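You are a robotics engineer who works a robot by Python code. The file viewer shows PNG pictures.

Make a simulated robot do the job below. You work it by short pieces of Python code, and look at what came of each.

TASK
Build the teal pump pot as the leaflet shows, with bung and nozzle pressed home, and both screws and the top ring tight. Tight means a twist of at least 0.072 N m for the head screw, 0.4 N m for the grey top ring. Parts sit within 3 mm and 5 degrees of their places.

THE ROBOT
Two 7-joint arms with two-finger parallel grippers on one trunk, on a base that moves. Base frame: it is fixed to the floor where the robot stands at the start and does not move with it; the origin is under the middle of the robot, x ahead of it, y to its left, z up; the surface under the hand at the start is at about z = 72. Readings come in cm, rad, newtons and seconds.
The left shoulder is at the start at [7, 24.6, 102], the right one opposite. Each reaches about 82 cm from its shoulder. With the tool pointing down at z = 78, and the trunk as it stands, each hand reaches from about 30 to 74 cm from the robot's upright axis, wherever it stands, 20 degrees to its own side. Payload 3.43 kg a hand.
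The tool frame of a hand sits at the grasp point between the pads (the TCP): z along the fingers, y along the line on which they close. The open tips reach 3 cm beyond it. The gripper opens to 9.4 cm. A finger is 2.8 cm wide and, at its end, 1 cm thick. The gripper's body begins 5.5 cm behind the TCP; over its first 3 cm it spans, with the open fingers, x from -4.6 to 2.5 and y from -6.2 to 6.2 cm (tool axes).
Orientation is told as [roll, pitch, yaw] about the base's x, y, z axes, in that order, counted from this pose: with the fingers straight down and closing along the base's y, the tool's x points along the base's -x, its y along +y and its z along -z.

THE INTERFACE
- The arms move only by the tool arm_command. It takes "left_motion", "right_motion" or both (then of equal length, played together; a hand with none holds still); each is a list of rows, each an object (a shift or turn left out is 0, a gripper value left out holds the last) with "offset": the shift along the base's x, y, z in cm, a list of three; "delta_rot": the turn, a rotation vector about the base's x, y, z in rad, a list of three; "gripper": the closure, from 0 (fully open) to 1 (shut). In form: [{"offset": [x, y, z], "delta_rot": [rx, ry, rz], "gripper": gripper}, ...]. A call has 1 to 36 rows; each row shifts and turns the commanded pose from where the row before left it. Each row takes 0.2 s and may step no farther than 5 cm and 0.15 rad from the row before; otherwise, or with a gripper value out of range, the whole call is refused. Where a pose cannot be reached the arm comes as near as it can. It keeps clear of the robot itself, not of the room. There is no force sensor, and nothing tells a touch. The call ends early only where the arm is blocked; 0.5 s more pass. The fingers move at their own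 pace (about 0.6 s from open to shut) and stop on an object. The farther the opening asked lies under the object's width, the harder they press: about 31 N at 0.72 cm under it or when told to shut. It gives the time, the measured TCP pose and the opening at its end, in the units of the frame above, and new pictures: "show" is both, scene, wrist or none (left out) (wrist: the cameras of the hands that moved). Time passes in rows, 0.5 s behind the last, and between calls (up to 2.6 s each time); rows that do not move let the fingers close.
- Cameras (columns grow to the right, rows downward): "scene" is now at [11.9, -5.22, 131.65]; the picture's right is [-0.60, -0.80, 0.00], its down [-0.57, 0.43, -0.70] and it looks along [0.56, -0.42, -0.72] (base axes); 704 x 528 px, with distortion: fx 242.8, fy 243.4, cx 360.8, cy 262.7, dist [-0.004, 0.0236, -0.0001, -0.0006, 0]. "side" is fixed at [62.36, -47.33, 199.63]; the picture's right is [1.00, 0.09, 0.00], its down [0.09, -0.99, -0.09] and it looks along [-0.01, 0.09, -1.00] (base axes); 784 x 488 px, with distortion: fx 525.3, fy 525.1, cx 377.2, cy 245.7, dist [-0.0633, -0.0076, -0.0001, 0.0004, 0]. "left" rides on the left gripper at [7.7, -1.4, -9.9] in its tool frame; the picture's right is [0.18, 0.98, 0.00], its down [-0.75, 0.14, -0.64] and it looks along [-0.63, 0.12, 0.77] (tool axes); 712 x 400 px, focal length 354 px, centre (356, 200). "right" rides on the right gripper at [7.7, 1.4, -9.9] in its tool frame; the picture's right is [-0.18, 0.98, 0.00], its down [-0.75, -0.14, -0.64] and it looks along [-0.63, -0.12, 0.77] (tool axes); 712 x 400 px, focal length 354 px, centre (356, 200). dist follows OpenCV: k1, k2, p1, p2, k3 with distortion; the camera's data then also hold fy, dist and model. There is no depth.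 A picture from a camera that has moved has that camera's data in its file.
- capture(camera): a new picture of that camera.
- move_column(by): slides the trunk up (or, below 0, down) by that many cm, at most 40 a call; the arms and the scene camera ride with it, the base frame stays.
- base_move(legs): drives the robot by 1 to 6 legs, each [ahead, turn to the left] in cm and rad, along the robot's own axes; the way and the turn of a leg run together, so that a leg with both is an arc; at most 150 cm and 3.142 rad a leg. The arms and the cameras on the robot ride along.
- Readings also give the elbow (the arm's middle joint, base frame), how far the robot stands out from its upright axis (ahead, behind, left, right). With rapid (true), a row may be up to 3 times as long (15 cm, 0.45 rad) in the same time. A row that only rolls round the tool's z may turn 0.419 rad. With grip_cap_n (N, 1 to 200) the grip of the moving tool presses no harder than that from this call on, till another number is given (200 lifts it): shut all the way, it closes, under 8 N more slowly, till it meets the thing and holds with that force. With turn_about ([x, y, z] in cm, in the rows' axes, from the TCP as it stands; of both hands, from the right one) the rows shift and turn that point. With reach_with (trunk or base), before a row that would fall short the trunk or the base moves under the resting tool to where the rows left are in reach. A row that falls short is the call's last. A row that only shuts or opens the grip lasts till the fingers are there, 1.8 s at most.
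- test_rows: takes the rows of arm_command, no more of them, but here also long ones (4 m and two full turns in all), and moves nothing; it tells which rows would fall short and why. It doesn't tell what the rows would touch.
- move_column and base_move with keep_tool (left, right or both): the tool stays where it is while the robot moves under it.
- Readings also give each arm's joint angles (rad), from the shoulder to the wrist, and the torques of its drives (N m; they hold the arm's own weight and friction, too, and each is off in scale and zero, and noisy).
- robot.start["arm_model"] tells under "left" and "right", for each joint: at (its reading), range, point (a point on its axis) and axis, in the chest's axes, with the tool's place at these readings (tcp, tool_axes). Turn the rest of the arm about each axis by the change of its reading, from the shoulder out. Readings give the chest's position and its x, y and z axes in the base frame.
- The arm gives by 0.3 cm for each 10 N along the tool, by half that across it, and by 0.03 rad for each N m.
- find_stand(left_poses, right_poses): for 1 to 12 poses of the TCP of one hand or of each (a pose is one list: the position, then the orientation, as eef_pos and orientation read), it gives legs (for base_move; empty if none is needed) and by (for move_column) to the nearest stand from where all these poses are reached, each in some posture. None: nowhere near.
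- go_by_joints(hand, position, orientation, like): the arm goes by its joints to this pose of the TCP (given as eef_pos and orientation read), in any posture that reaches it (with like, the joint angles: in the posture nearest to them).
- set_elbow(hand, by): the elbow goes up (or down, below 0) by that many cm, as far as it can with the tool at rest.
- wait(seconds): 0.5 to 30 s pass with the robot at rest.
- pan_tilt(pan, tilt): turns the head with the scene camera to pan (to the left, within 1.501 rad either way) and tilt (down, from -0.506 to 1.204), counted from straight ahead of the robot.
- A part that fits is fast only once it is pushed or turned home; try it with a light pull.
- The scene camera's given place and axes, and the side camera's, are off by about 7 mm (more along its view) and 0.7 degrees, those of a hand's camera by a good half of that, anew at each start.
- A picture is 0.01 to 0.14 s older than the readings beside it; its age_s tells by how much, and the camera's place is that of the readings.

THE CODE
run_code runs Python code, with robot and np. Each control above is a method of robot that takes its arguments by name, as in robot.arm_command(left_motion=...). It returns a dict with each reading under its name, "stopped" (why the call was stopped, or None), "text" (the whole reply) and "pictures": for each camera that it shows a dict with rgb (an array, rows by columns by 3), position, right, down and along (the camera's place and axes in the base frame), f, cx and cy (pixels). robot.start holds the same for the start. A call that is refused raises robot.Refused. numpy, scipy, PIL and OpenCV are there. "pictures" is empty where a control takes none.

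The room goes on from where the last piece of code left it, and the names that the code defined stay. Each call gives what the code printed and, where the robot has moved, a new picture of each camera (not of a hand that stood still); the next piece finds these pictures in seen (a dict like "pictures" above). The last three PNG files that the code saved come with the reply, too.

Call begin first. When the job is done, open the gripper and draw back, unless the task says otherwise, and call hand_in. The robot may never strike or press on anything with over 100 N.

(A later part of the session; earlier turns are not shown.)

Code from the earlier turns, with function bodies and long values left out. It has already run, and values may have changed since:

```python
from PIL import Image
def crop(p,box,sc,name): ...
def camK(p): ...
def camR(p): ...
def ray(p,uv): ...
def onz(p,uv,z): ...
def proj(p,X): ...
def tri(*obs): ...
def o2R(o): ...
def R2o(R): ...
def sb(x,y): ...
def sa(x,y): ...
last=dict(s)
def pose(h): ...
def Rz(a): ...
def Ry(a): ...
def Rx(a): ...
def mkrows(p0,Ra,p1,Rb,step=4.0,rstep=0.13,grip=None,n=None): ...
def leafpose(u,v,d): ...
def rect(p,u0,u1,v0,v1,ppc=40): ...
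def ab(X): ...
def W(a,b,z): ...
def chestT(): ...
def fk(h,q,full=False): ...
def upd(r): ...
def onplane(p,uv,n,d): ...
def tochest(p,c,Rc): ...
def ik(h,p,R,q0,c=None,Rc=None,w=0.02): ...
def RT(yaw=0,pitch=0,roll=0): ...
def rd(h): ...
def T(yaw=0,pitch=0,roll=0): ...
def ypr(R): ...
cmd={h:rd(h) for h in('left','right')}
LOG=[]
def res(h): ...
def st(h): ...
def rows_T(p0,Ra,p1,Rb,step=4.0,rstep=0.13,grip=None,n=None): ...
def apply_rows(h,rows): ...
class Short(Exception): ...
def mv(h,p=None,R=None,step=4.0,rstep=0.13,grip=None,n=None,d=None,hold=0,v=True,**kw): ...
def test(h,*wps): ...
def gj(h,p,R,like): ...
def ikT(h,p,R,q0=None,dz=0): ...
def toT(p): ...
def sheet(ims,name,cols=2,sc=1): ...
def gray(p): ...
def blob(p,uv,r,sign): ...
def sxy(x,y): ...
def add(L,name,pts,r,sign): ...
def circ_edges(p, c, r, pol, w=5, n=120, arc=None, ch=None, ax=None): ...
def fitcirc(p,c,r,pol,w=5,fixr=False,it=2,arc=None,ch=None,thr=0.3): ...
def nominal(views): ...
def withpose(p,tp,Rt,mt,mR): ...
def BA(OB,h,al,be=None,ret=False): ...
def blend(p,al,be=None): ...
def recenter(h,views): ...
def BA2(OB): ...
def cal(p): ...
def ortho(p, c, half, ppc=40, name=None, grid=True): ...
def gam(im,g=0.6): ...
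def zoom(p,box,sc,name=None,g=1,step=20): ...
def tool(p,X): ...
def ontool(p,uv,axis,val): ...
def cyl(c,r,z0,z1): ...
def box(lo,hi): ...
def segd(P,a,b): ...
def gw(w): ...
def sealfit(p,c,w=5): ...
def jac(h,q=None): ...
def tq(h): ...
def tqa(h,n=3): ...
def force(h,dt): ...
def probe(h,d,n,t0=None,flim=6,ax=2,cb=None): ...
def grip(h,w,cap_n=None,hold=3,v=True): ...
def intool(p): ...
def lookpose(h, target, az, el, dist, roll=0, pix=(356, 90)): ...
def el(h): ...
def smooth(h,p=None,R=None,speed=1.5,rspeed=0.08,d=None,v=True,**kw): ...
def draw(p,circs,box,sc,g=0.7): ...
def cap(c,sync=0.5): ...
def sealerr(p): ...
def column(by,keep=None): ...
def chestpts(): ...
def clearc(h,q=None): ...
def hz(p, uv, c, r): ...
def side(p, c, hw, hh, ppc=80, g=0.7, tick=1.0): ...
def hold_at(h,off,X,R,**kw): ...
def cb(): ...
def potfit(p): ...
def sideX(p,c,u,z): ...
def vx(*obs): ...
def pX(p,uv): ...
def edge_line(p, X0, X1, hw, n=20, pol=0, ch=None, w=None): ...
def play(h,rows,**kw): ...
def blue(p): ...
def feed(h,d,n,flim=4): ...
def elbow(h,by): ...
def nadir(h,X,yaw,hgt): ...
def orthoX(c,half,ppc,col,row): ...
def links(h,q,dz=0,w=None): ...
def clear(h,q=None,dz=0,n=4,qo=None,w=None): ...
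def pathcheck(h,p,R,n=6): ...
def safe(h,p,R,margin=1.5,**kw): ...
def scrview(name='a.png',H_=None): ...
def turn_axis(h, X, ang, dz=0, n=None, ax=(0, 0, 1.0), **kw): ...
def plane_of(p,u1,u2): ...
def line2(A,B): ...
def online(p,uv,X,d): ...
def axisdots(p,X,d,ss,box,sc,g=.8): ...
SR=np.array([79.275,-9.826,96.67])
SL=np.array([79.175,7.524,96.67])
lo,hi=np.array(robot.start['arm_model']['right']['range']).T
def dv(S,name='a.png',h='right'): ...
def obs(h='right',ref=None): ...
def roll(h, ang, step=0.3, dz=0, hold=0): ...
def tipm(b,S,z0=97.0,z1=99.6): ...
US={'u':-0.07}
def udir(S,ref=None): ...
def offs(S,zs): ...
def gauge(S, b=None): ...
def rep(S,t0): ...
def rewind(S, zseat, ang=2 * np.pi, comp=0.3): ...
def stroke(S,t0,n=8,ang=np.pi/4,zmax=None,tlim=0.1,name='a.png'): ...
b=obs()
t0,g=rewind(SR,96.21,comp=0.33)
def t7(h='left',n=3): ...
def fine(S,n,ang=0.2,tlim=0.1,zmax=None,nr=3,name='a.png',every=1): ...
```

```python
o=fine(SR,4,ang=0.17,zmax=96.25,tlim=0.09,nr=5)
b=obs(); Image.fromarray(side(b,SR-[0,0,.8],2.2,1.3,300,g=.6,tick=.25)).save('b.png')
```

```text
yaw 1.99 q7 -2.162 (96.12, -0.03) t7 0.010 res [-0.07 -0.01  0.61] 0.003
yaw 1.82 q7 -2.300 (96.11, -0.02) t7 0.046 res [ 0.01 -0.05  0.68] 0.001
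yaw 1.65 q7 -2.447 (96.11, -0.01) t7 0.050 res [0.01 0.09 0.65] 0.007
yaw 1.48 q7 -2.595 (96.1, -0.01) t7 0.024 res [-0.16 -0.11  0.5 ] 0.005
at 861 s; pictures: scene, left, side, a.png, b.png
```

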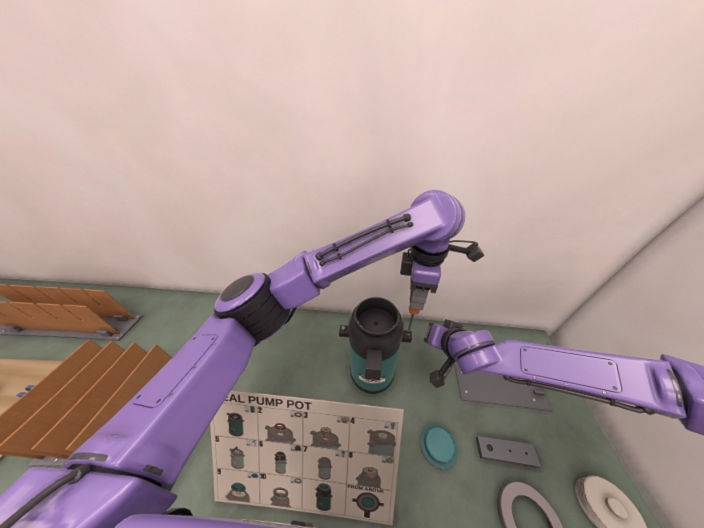

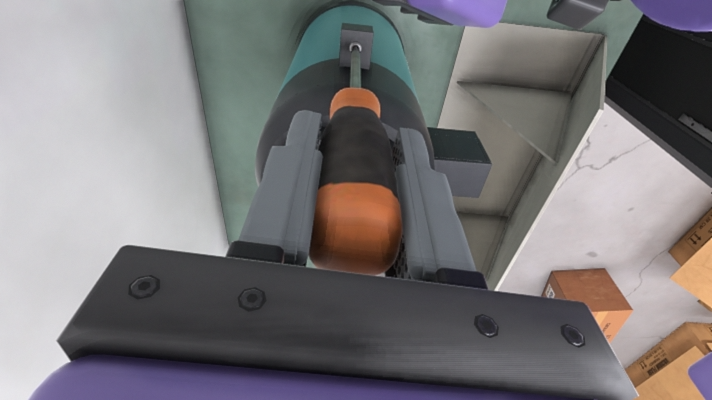

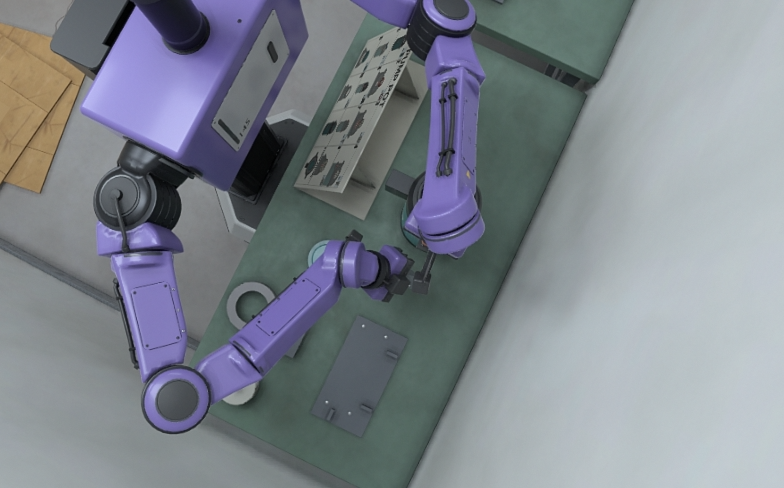

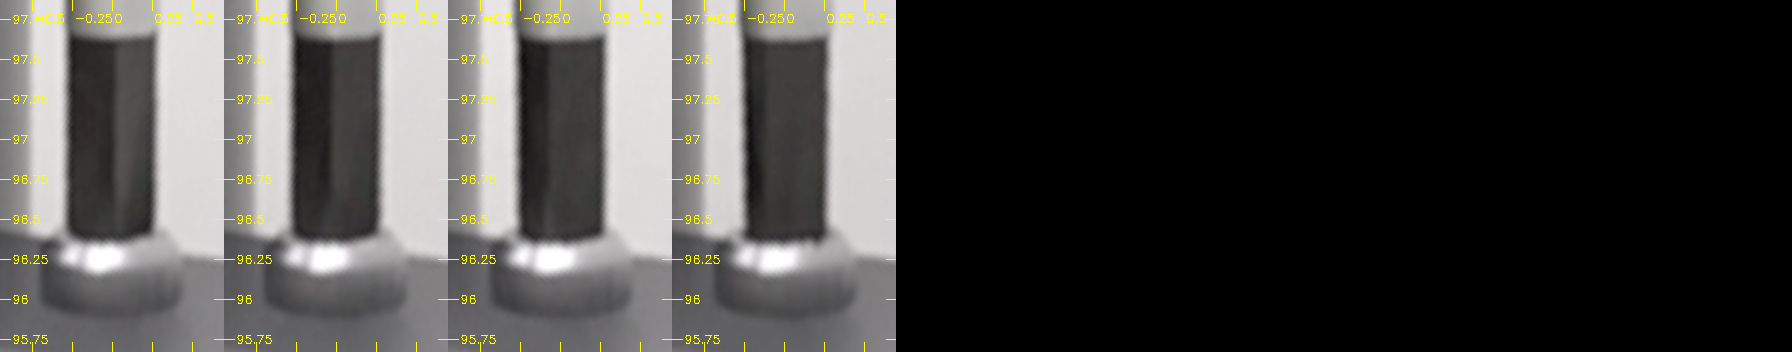

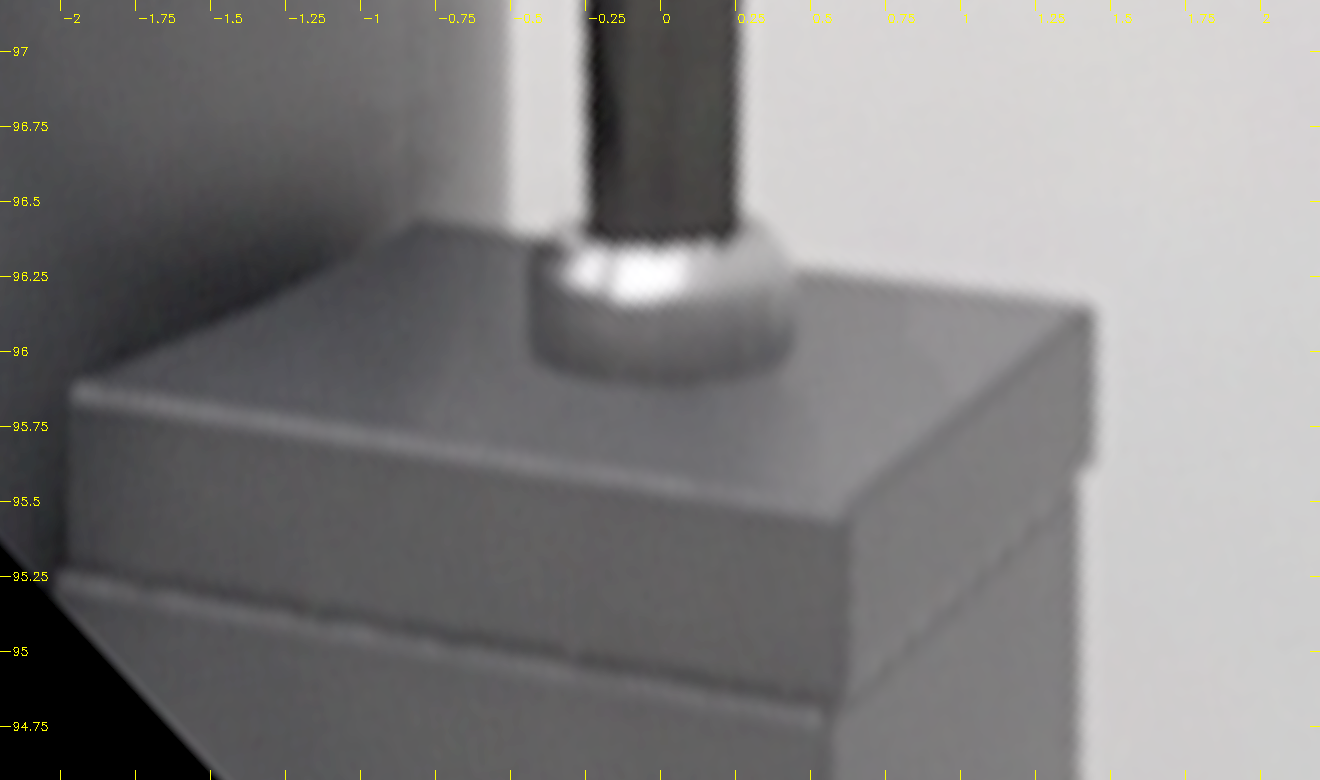

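```python
def rewind(S,zseat,ang=2*np.pi,comp=0.3):
    smooth('left',d=[0,0,1.2],speed=0.35,v=False)
    roll('left',ang,step=0.35,hold=1)
    zs=zseat+0.3; zz=[]
    for i in range(4):
        d,zt,a,b=offs(S,zs); zz.append(zt)
        if np.linalg.norm(d)<0.07 or i==3: break
        assert np.linalg.norm(d)<0.5
        mv('left',d=d*0.6,hold=1,v=False)
    tt=tqa('left',6); t0=tt.mean(0); print('free t7',round(t0[6],3))
    smooth('left',d=[0,0,zseat+0.15-np.mean(zz)],speed=0.3,v=False); print(gauge(S))
    smooth('left',d=[0,0,-0.15-comp],speed=0.15,v=False); b,F,g=rep(S,t0)
    return t0,g
US['u']=-0.02
t0,g=rewind(SR,96.10,comp=0.35)
if g[0]<96.26: o=fine(SR,12,ang=0.17,zmax=96.2,tlim=0.075,nr=4)
```

```text
tip z 97.09 du -0.078 dy 0.104 (w 9.7 px) -> d [-0.108  0.036]
tip z 97.12 du -0.076 dy 0.170 (w 6.4 px) -> d [-0.171  0.004]
tip z 97.10 du 0.017 dy -0.116 (w 10.0 px) -> d [0.113 0.035]
tip z 97.09 du 0.039 dy -0.024 (w 11.0 px) -> d [ 0.027 -0.031]
free t7 0.025
(96.31, -0.12)
yaw 1.48 q7 2.72 z 112.73 (96.11, -0.02) F [ 0.8 -0.6 -8.5] t7 0.070 res [0.04 0.09 0.74] -0.001
yaw 1.31 q7 2.581 (96.1, -0.01) t7 0.005 res [-0.09 -0.14  0.74] 0.001
yaw 1.14 q7 2.457 (96.1, -0.04) t7 0.002 res [-0.05 -0.12  0.75] 0.003
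yaw 0.97 q7 2.314 (96.09, -0.04) t7 0.033 res [-0.03 -0.12  0.74] 0.005
yaw 0.80 q7 2.168 (96.09, -0.01) t7 0.040 res [-0.01  0.03  0.91] 0.001
yaw 0.63 q7 2.049 (96.09, -0.02) t7 -0.005 res [-0.05 -0.04  0.91] 0.007
yaw 0.46 q7 1.897 (96.08, -0.01) t7 0.017 res [-0.02 -0.    0.92] -0.002
yaw 0.29 q7 1.752 (96.08, -0.01) t7 0.013 res [-0.01 -0.    0.91] 0.0
yaw 0.12 q7 1.628 (96.09, -0.02) t7 0.035 res [-0.01  0.01  0.91] 0.004
yaw -0.05 q7 1.480 (96.09, -0.03) t7 0.018 res [-0.    0.02  0.91] 0.002
yaw -0.22 q7 1.335 (96.09, -0.03) t7 0.005 res [-0.06  0.03  0.91] 0.003
yaw -0.39 q7 1.204 (96.09, -0.04) t7 -0.028 res [0.02 0.02 0.92] 0.004
yaw -0.56 q7 1.059 (96.09, -0.05) t7 0.010 res [-0.01  0.02  0.92] 0.011
at 902 s; pictures: scene, left, side, a.png
```

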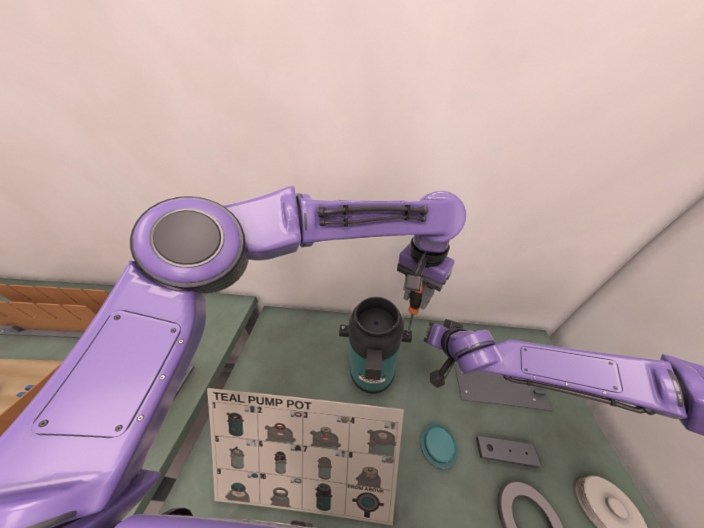

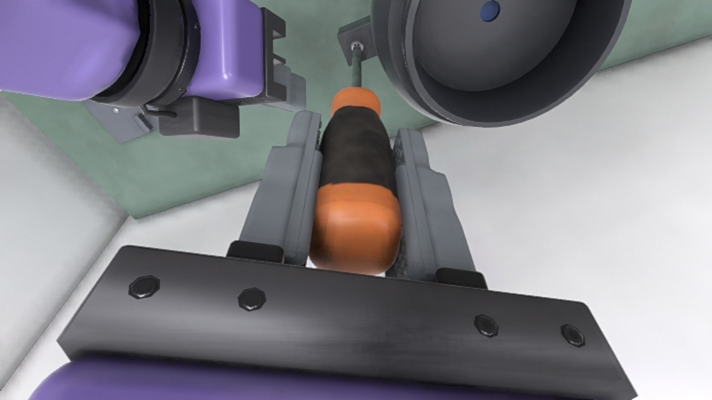

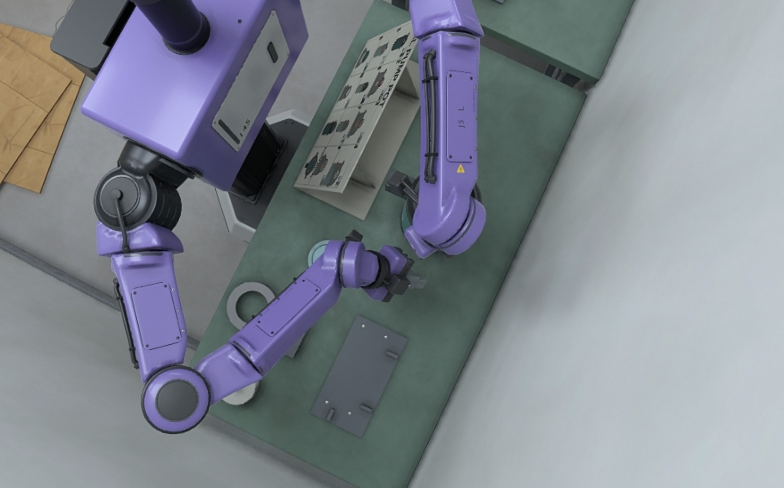

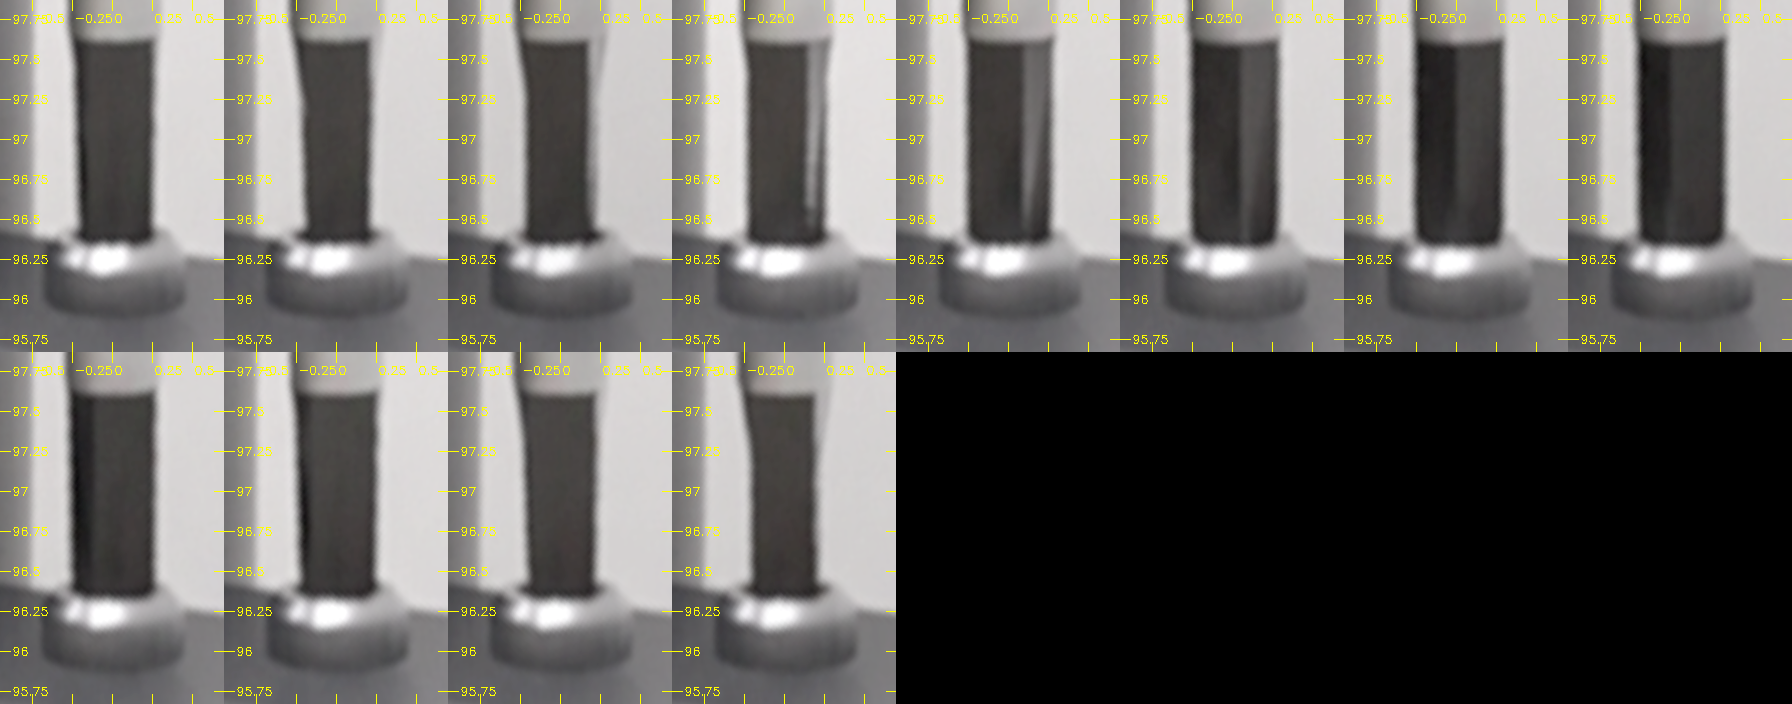

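```python
print(t7('left',10))
o=fine(SR,8,ang=0.17,zmax=96.2,tlim=0.075,nr=8)
```

```text
0.023
yaw -0.73 q7 0.902 (96.1, -0.03) t7 -0.024 res [ 0.09 -0.06  0.79] 0.001
yaw -0.90 q7 0.775 (96.09, -0.04) t7 -0.023 res [-0.08  0.06  0.77] 0.005
yaw -1.07 q7 0.623 (96.08, -0.02) t7 0.002 res [0.01 0.04 0.74] 0.001
yaw -1.24 q7 0.496 (96.09, -0.05) t7 -0.001 res [0.02 0.09 0.73] 0.005
yaw -1.41 q7 0.342 (96.09, -0.04) t7 -0.002 res [-0.01 -0.04  0.83] 0.006
yaw -1.58 q7 0.192 (96.08, -0.04) t7 -0.045 res [-0.03 -0.04  0.83] 0.006
yaw -1.75 q7 0.054 (96.07, -0.03) t7 -0.035 res [-0.04  0.11  0.73] 0.004
yaw -1.92 q7 -0.103 (96.07, -0.03) t7 -0.007 res [-0.02  0.07  0.74] 0.004
at 942 s; pictures: scene, left, side, a.png
```

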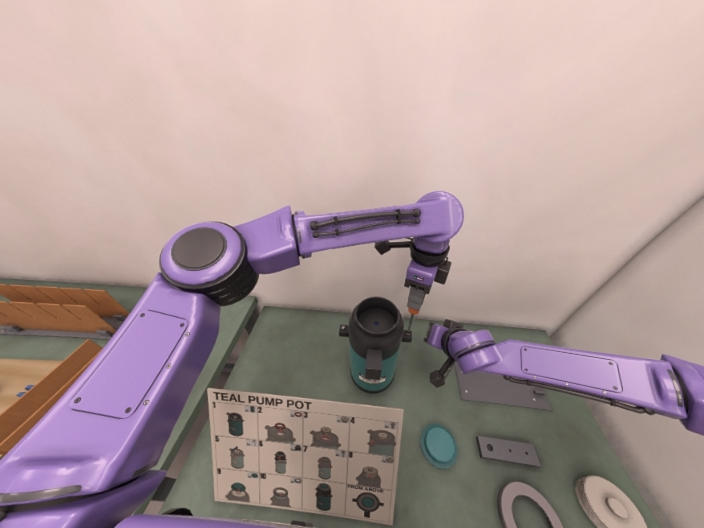

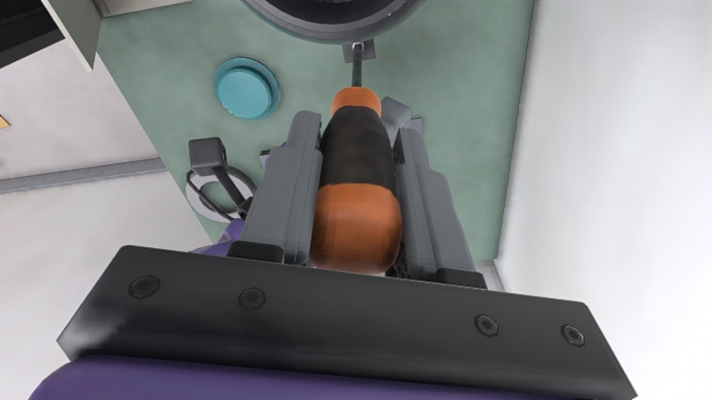

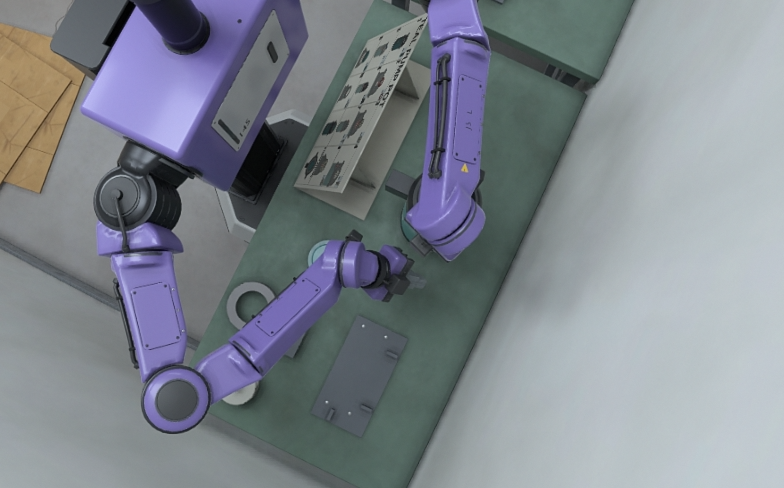

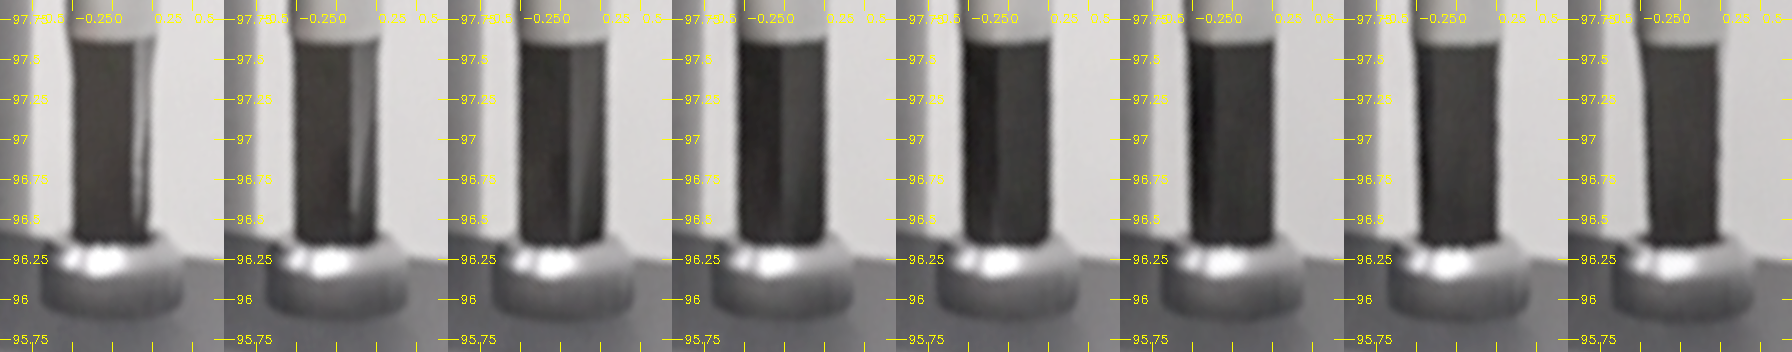

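```python
L=[(round(float(ypr(l[1][1])[0]),2),l[4][6]) for l in LOG if l[0]=='left'][-75:]
print(L)
x=tqa('left',20)[:,6]; print(x,x.mean(),x.std())
```

```text
[(-1.14, 0.01), (-1.66, -0.03), (-2.19, -0.03), (-2.71, -0.02), (3.05, -0.05), (2.53, -0.01), (2.0, -0.02), (1.48, 0.03), (1.48, 0.04), (1.48, 0.01), (1.48, 0.08), (1.48, 0.04), (1.48, -0.02), (1.48, -0.04), (1.48, 0.0), (1.48, -0.01), (1.28, 0.0), (1.08, 0.02), (0.88, 0.02), (0.68, 0.01), (0.48, 0.1), (0.28, -0.03), (0.08, 0.01), (-0.12, 0.0), (-0.32, -0.04), (-0.52, -0.02), (-0.72, -0.03), (-0.92, 0.04), (-1.12, 0.04), (-1.32, -0.04), (-1.52, -0.03), (-1.72, 0.01), (-1.92, -0.02), (-2.12, -0.01), (-2.32, 0.05), (-2.52, -0.03), (-2.72, 0.11), (-2.92, 0.03), (-3.12, 0.04), (2.96, -0.01), (2.76, 0.01), (2.56, 0.06), (2.36, -0.03), (2.16, 0.0), (1.99, -0.02), (1.82, 0.0), (1.65, 0.02), (1.48, 0.03), (1.48, 0.02), (1.48, 0.05), (1.48, 0.01), (1.48, 0.05), (1.48, 0.01), (1.48, 0.03), (1.48, 0.07), (1.31, -0.01), (1.14, -0.04), (0.97, 0.05), (0.8, -0.01), (0.63, -0.05), (0.46, 0.02), (0.29, -0.09), (0.12, -0.02), (-0.05, 0.01), (-0.22, -0.06), (-0.39, -0.09), (-0.56, -0.06), (-0.73, -0.06), (-0.9, -0.1), (-1.07, -0.1), (-1.24, -0.1), (-1.41, -0.09), (-1.58, -0.13), (-1.75, -0.14), (-1.92, -0.06)]
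[ 0.03  0.    0.   -0.01  0.03  0.01  0.02  0.06 -0.01 -0.02  0.01  0.01 -0.04  0.06  0.01  0.    0.03 -0.02 -0.08  0.02] 0.0055000000000000005 0.031220986531498327
at 952 s; pictures: scene, side
```

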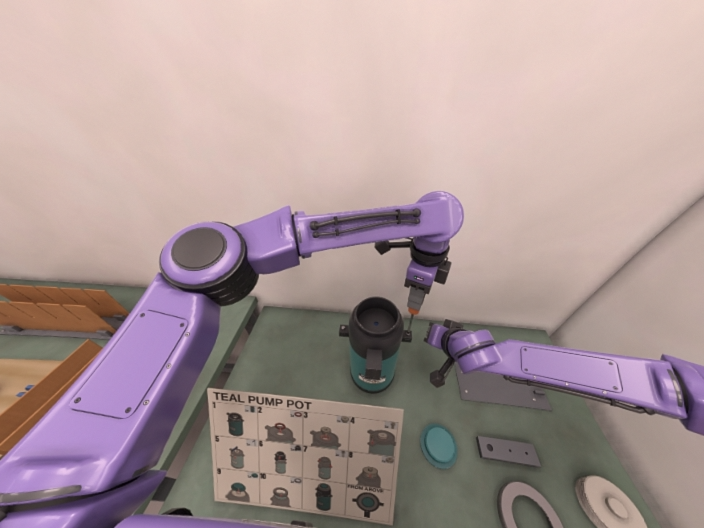

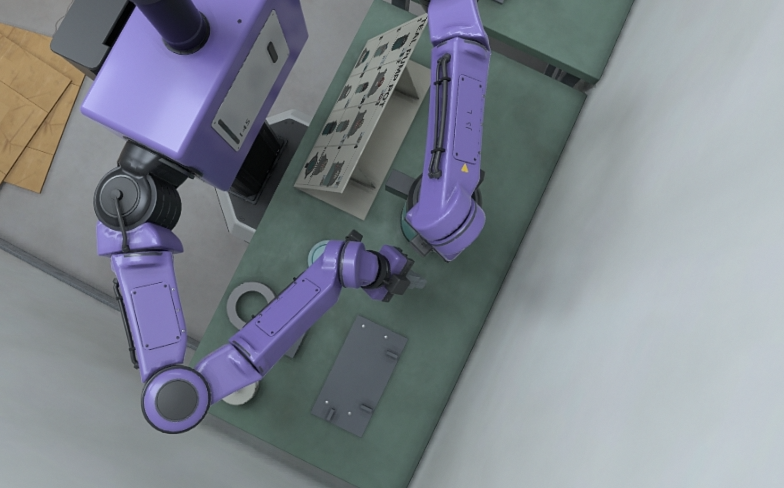

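```python
v=[]
for i in range(5):
    roll('left',-0.05,step=0.05); v.append(tq('left')[6]); 
print(v,np.mean(v),gauge(SR))
YEND1=ypr(cmd['left'][1])[0]; print(YEND1)
roll('left',0.02,step=0.05)
smooth('left',d=[0,0,1.8],speed=0.35)
a,b=dv(SR)
Image.fromarray(ortho(a,SR-[0,0,.35],1.2,250)).save('b.png')
```

```text
[np.float64(-0.11), np.float64(-0.17), np.float64(-0.21), np.float64(-0.25), np.float64(-0.2)] -0.188 (96.08, -0.05)
-2.16829226610532
l cmd [ 79.25  -9.87 114.48] ypr [-2.148 -0.     0.002] res [-0.12  0.16  0.37] [0.002 0.001 0.004] w 3.02 q [ 1.9   0.01  1.48  1.23 -0.59 -1.96 -0.3 ]
at 957 s; pictures: scene, left, side, a.png, b.png
```

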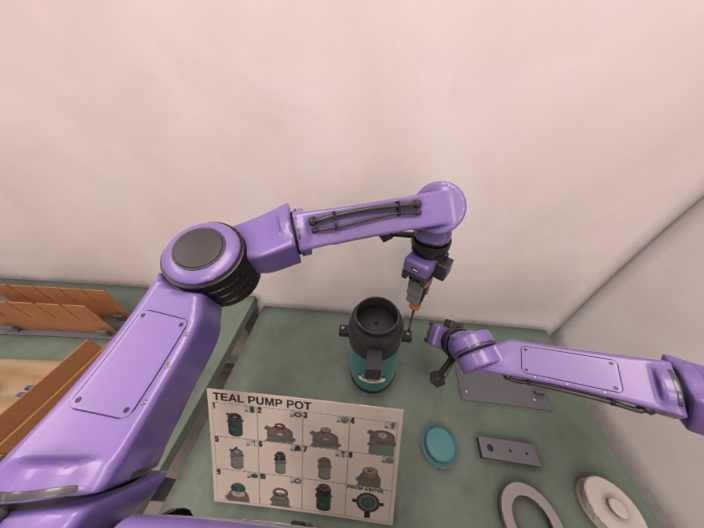

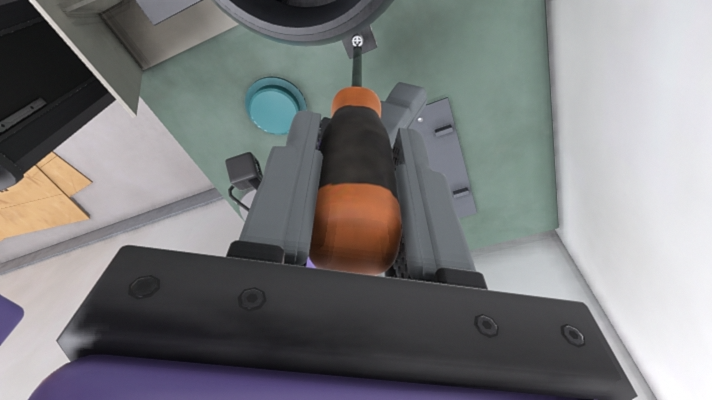

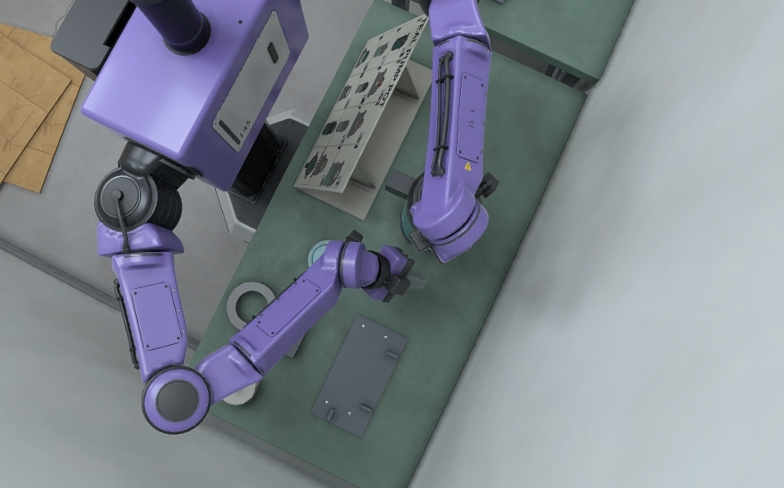

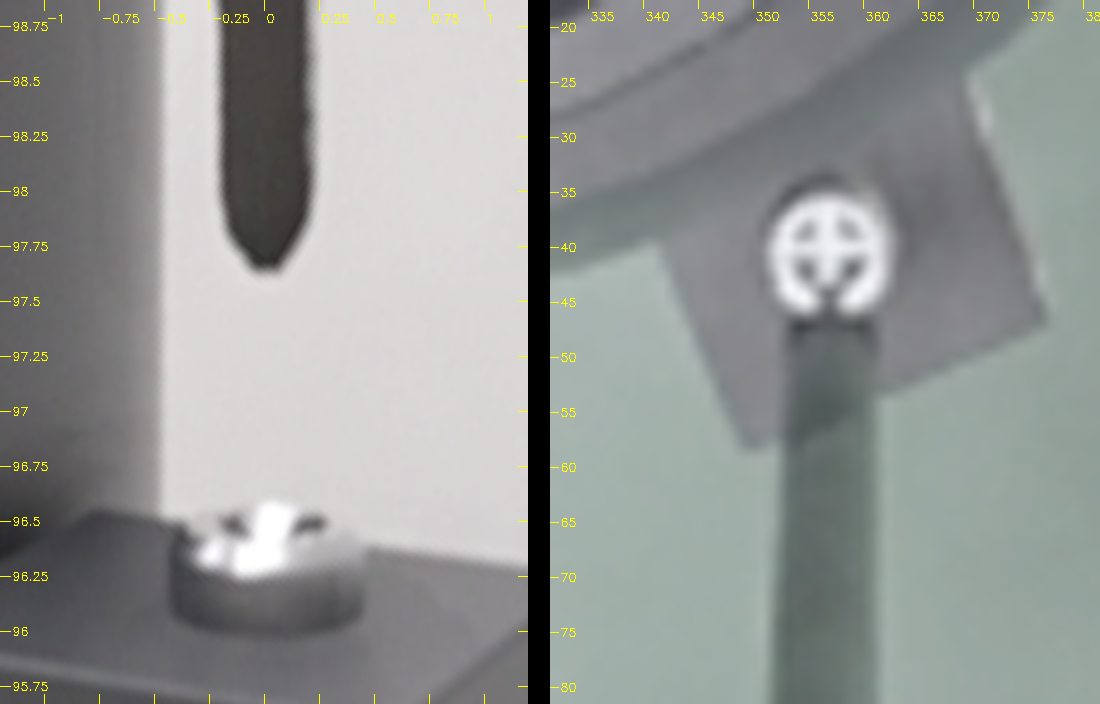

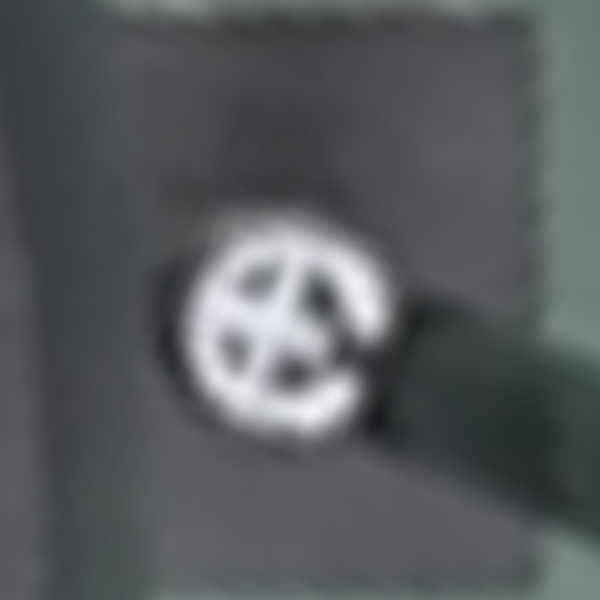

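```python
cmd['left']=(cmd['left'][0]+[0,0,0.35],cmd['left'][1])
smooth('left',d=[0,-0.3,8.5],speed=2)
roll('left',2.148,step=0.3)
a=cap('left',0.8)
safe('left',(79.2,8.3,123.3),T(0))
print(el('left'))
ql,e,E=ikT('left',SL+[0,0,17.2],T(0)); print(np.round(ql,2))
out=[]
for az in [-0.4,-0.2,0,0.15]:
  for el_ in [0.2,0.35]:
    for dist in [14,16,19]:
      for roll_ in [-0.5,0,0.5]:
        for pix in [(560,60),(450,40),(250,40),(150,60)]:
          p,R=lookpose('right',SL,az,el_,dist,roll_,pix)
          q,e,E=ikT('right',p,R)
          if e>0.05: continue
          c=clear('right',q,qo=ql,n=1)[0]; m=min((q-lo).min(),(hi-q).min())
          L=links('right',q); dv_=min(segd(np.linspace(SL,SL+[0,0,15],15),a_,b_)-r_ for a_,b_,r_ in L.values())
          if c[0]>2 and m>0.06 and dv_>2.5: out.append((az,el_,dist,roll_,pix,c,round(float(dv_),1),round(float(m),2),np.round(p,1),np.round(ypr(R),2),np.round(q,2)))
for o in out: print(o)
```

```text
l cmd [ 79.25 -10.17 123.33] ypr [-2.148 -0.     0.002] res [0.06 0.14 0.19] [0.004 0.004 0.004] w 3.02 q [ 2.04 -0.06  1.53  1.05 -0.38 -2.16 -0.25]
l cmd [ 79.2   8.3 123.3] ypr [-0.  0.  0.] res [-0.02 -0.01  0.12] [-0.003  0.004  0.002] w 3.02 q [ 2.53  0.36  0.87  1.58 -0.17 -1.7   1.33]
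   path ((11.8, 'f2', 'o_wrist'), 0.17, 0.0) now [(16.2, 'f2', 'pot'), (16.2, 'wrist', 'wall')] [ 55.   31.3 145.6]
[ 55.   31.3 145.6]
[ 2.4   0.36  0.83  1.71 -0.4  -1.42  1.31]
(-0.4, 0.2, 14, -0.5, (150, 60), (2.1, 'cam', 'leaf'), 3.4, 0.18, array([79.4, 14.6, 99.6]), array([ 0.63, -0.85, -0.48]), array([ 1.59, -0.22,  1.19,  1.49, -1.95, -1.71,  2.08]))
(-0.4, 0.2, 14, 0, (150, 60), (2.1, 'cam', 'leaf'), 2.9, 0.36, array([ 79.2,  12.6, 102.4]), array([-0.11, -1.17,  0.26]), array([ 1.45, -0.04,  1.26,  1.71, -2.35, -1.82,  2.54]))
(-0.4, 0.35, 16, -0.5, (250, 40), (2.1, 'fore', 'o_cam'), 2.7, 0.13, array([ 78.3,  12.6, 101.5]), array([ 0.43, -0.78, -0.48]), array([ 1.69, -0.27,  1.19,  1.47, -1.63, -1.88,  2.24]))
(-0.4, 0.35, 16, -0.5, (150, 60), (2.4, 'fore', 'o_cam'), 3.9, 0.2, array([ 78.1,  15.2, 100.6]), array([ 0.5 , -0.76, -0.3 ]), array([ 1.65, -0.2 ,  1.23,  1.52, -1.82, -1.62,  2.04]))
(-0.4, 0.35, 16, 0, (150, 60), (2.3, 'cam', 'leaf'), 3.5, 0.37, array([ 78.3,  13. , 103.3]), array([-0.19, -1.02,  0.34]), array([ 1.55, -0.03,  1.27,  1.75, -2.19, -1.73,  2.56]))
(-0.4, 0.35, 19, -0.5, (250, 40), (2.3, 'cam', 'leaf'), 4.1, 0.08, array([ 75.7,  13.7, 102.5]), array([ 0.43, -0.78, -0.48]), array([ 1.75, -0.33,  1.19,  1.5 , -1.54, -1.92,  2.31]))
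(-0.4, 0.35, 19, -0.5, (150, 60), (2.3, 'cam', 'leaf'), 6.7, 0.16, array([ 75.5,  16.3, 101.6]), array([ 0.5 , -0.76, -0.3 ]), array([ 1.68, -0.24,  1.24,  1.55, -1.76, -1.68,  2.11]))
(-0.2, 0.35, 19, -0.5, (250, 40), (2.2, 'cam', 'leaf'), 4.1, 0.2, array([ 74.5,  12.8, 102.5]), array([ 0.63, -0.78, -0.48]), array([ 1.76, -0.21,  1.2 ,  1.69, -1.71, -1.81,  2.19]))
(-0.2, 0.35, 19, -0.5, (150, 60), (2.3, 'cam', 'leaf'), 6.7, 0.27, array([ 73.9,  15.4, 101.6]), array([ 0.7 , -0.76, -0.3 ]), array([ 1.71, -0.13,  1.23,  1.73, -1.88, -1.54,  1.98]))
(0, 0.35, 19, -0.5, (250, 40), (2.2, 'cam', 'leaf'), 4.1, 0.32, array([ 73.6,  11.8, 102.5]), array([ 0.83, -0.78, -0.48]), array([ 1.76, -0.08,  1.19,  1.86, -1.89, -1.67,  2.04]))
(0, 0.35, 19, -0.5, (150, 60), (2.3, 'cam', 'leaf'), 6.7, 0.38, array([ 72.4,  14.2, 101.6]), array([ 0.9 , -0.76, -0.3 ]), array([ 1.74, -0.02,  1.21,  1.88, -2.01, -1.37,  1.83]))
(0.15, 0.35, 16, -0.5, (150, 60), (2.1, 'cam', 'leaf'), 3.9, 0.46, array([ 74.3,  13.5, 100.6]), array([ 1.05, -0.76, -0.3 ]), array([ 1.74,  0.06,  1.16,  1.87, -2.13, -1.13,  1.63]))
(0.15, 0.35, 19, -0.5, (250, 40), (2.2, 'cam', 'leaf'), 4.1, 0.42, array([ 73. ,  10.9, 102.5]), array([ 0.98, -0.78, -0.48]), array([ 1.77,  0.02,  1.18,  1.96, -2.02, -1.53,  1.92]))
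(0.15, 0.35, 19, -0.5, (150, 60), (2.3, 'cam', 'leaf'), 6.7, 0.47, array([ 71.5,  13.1, 101.6]), array([ 1.05, -0.76, -0.3 ]), array([ 1.76,  0.06,  1.18,  1.97, -2.1 , -1.22,  1.7 ]))
at 963 s; pictures: scene, left, side
```

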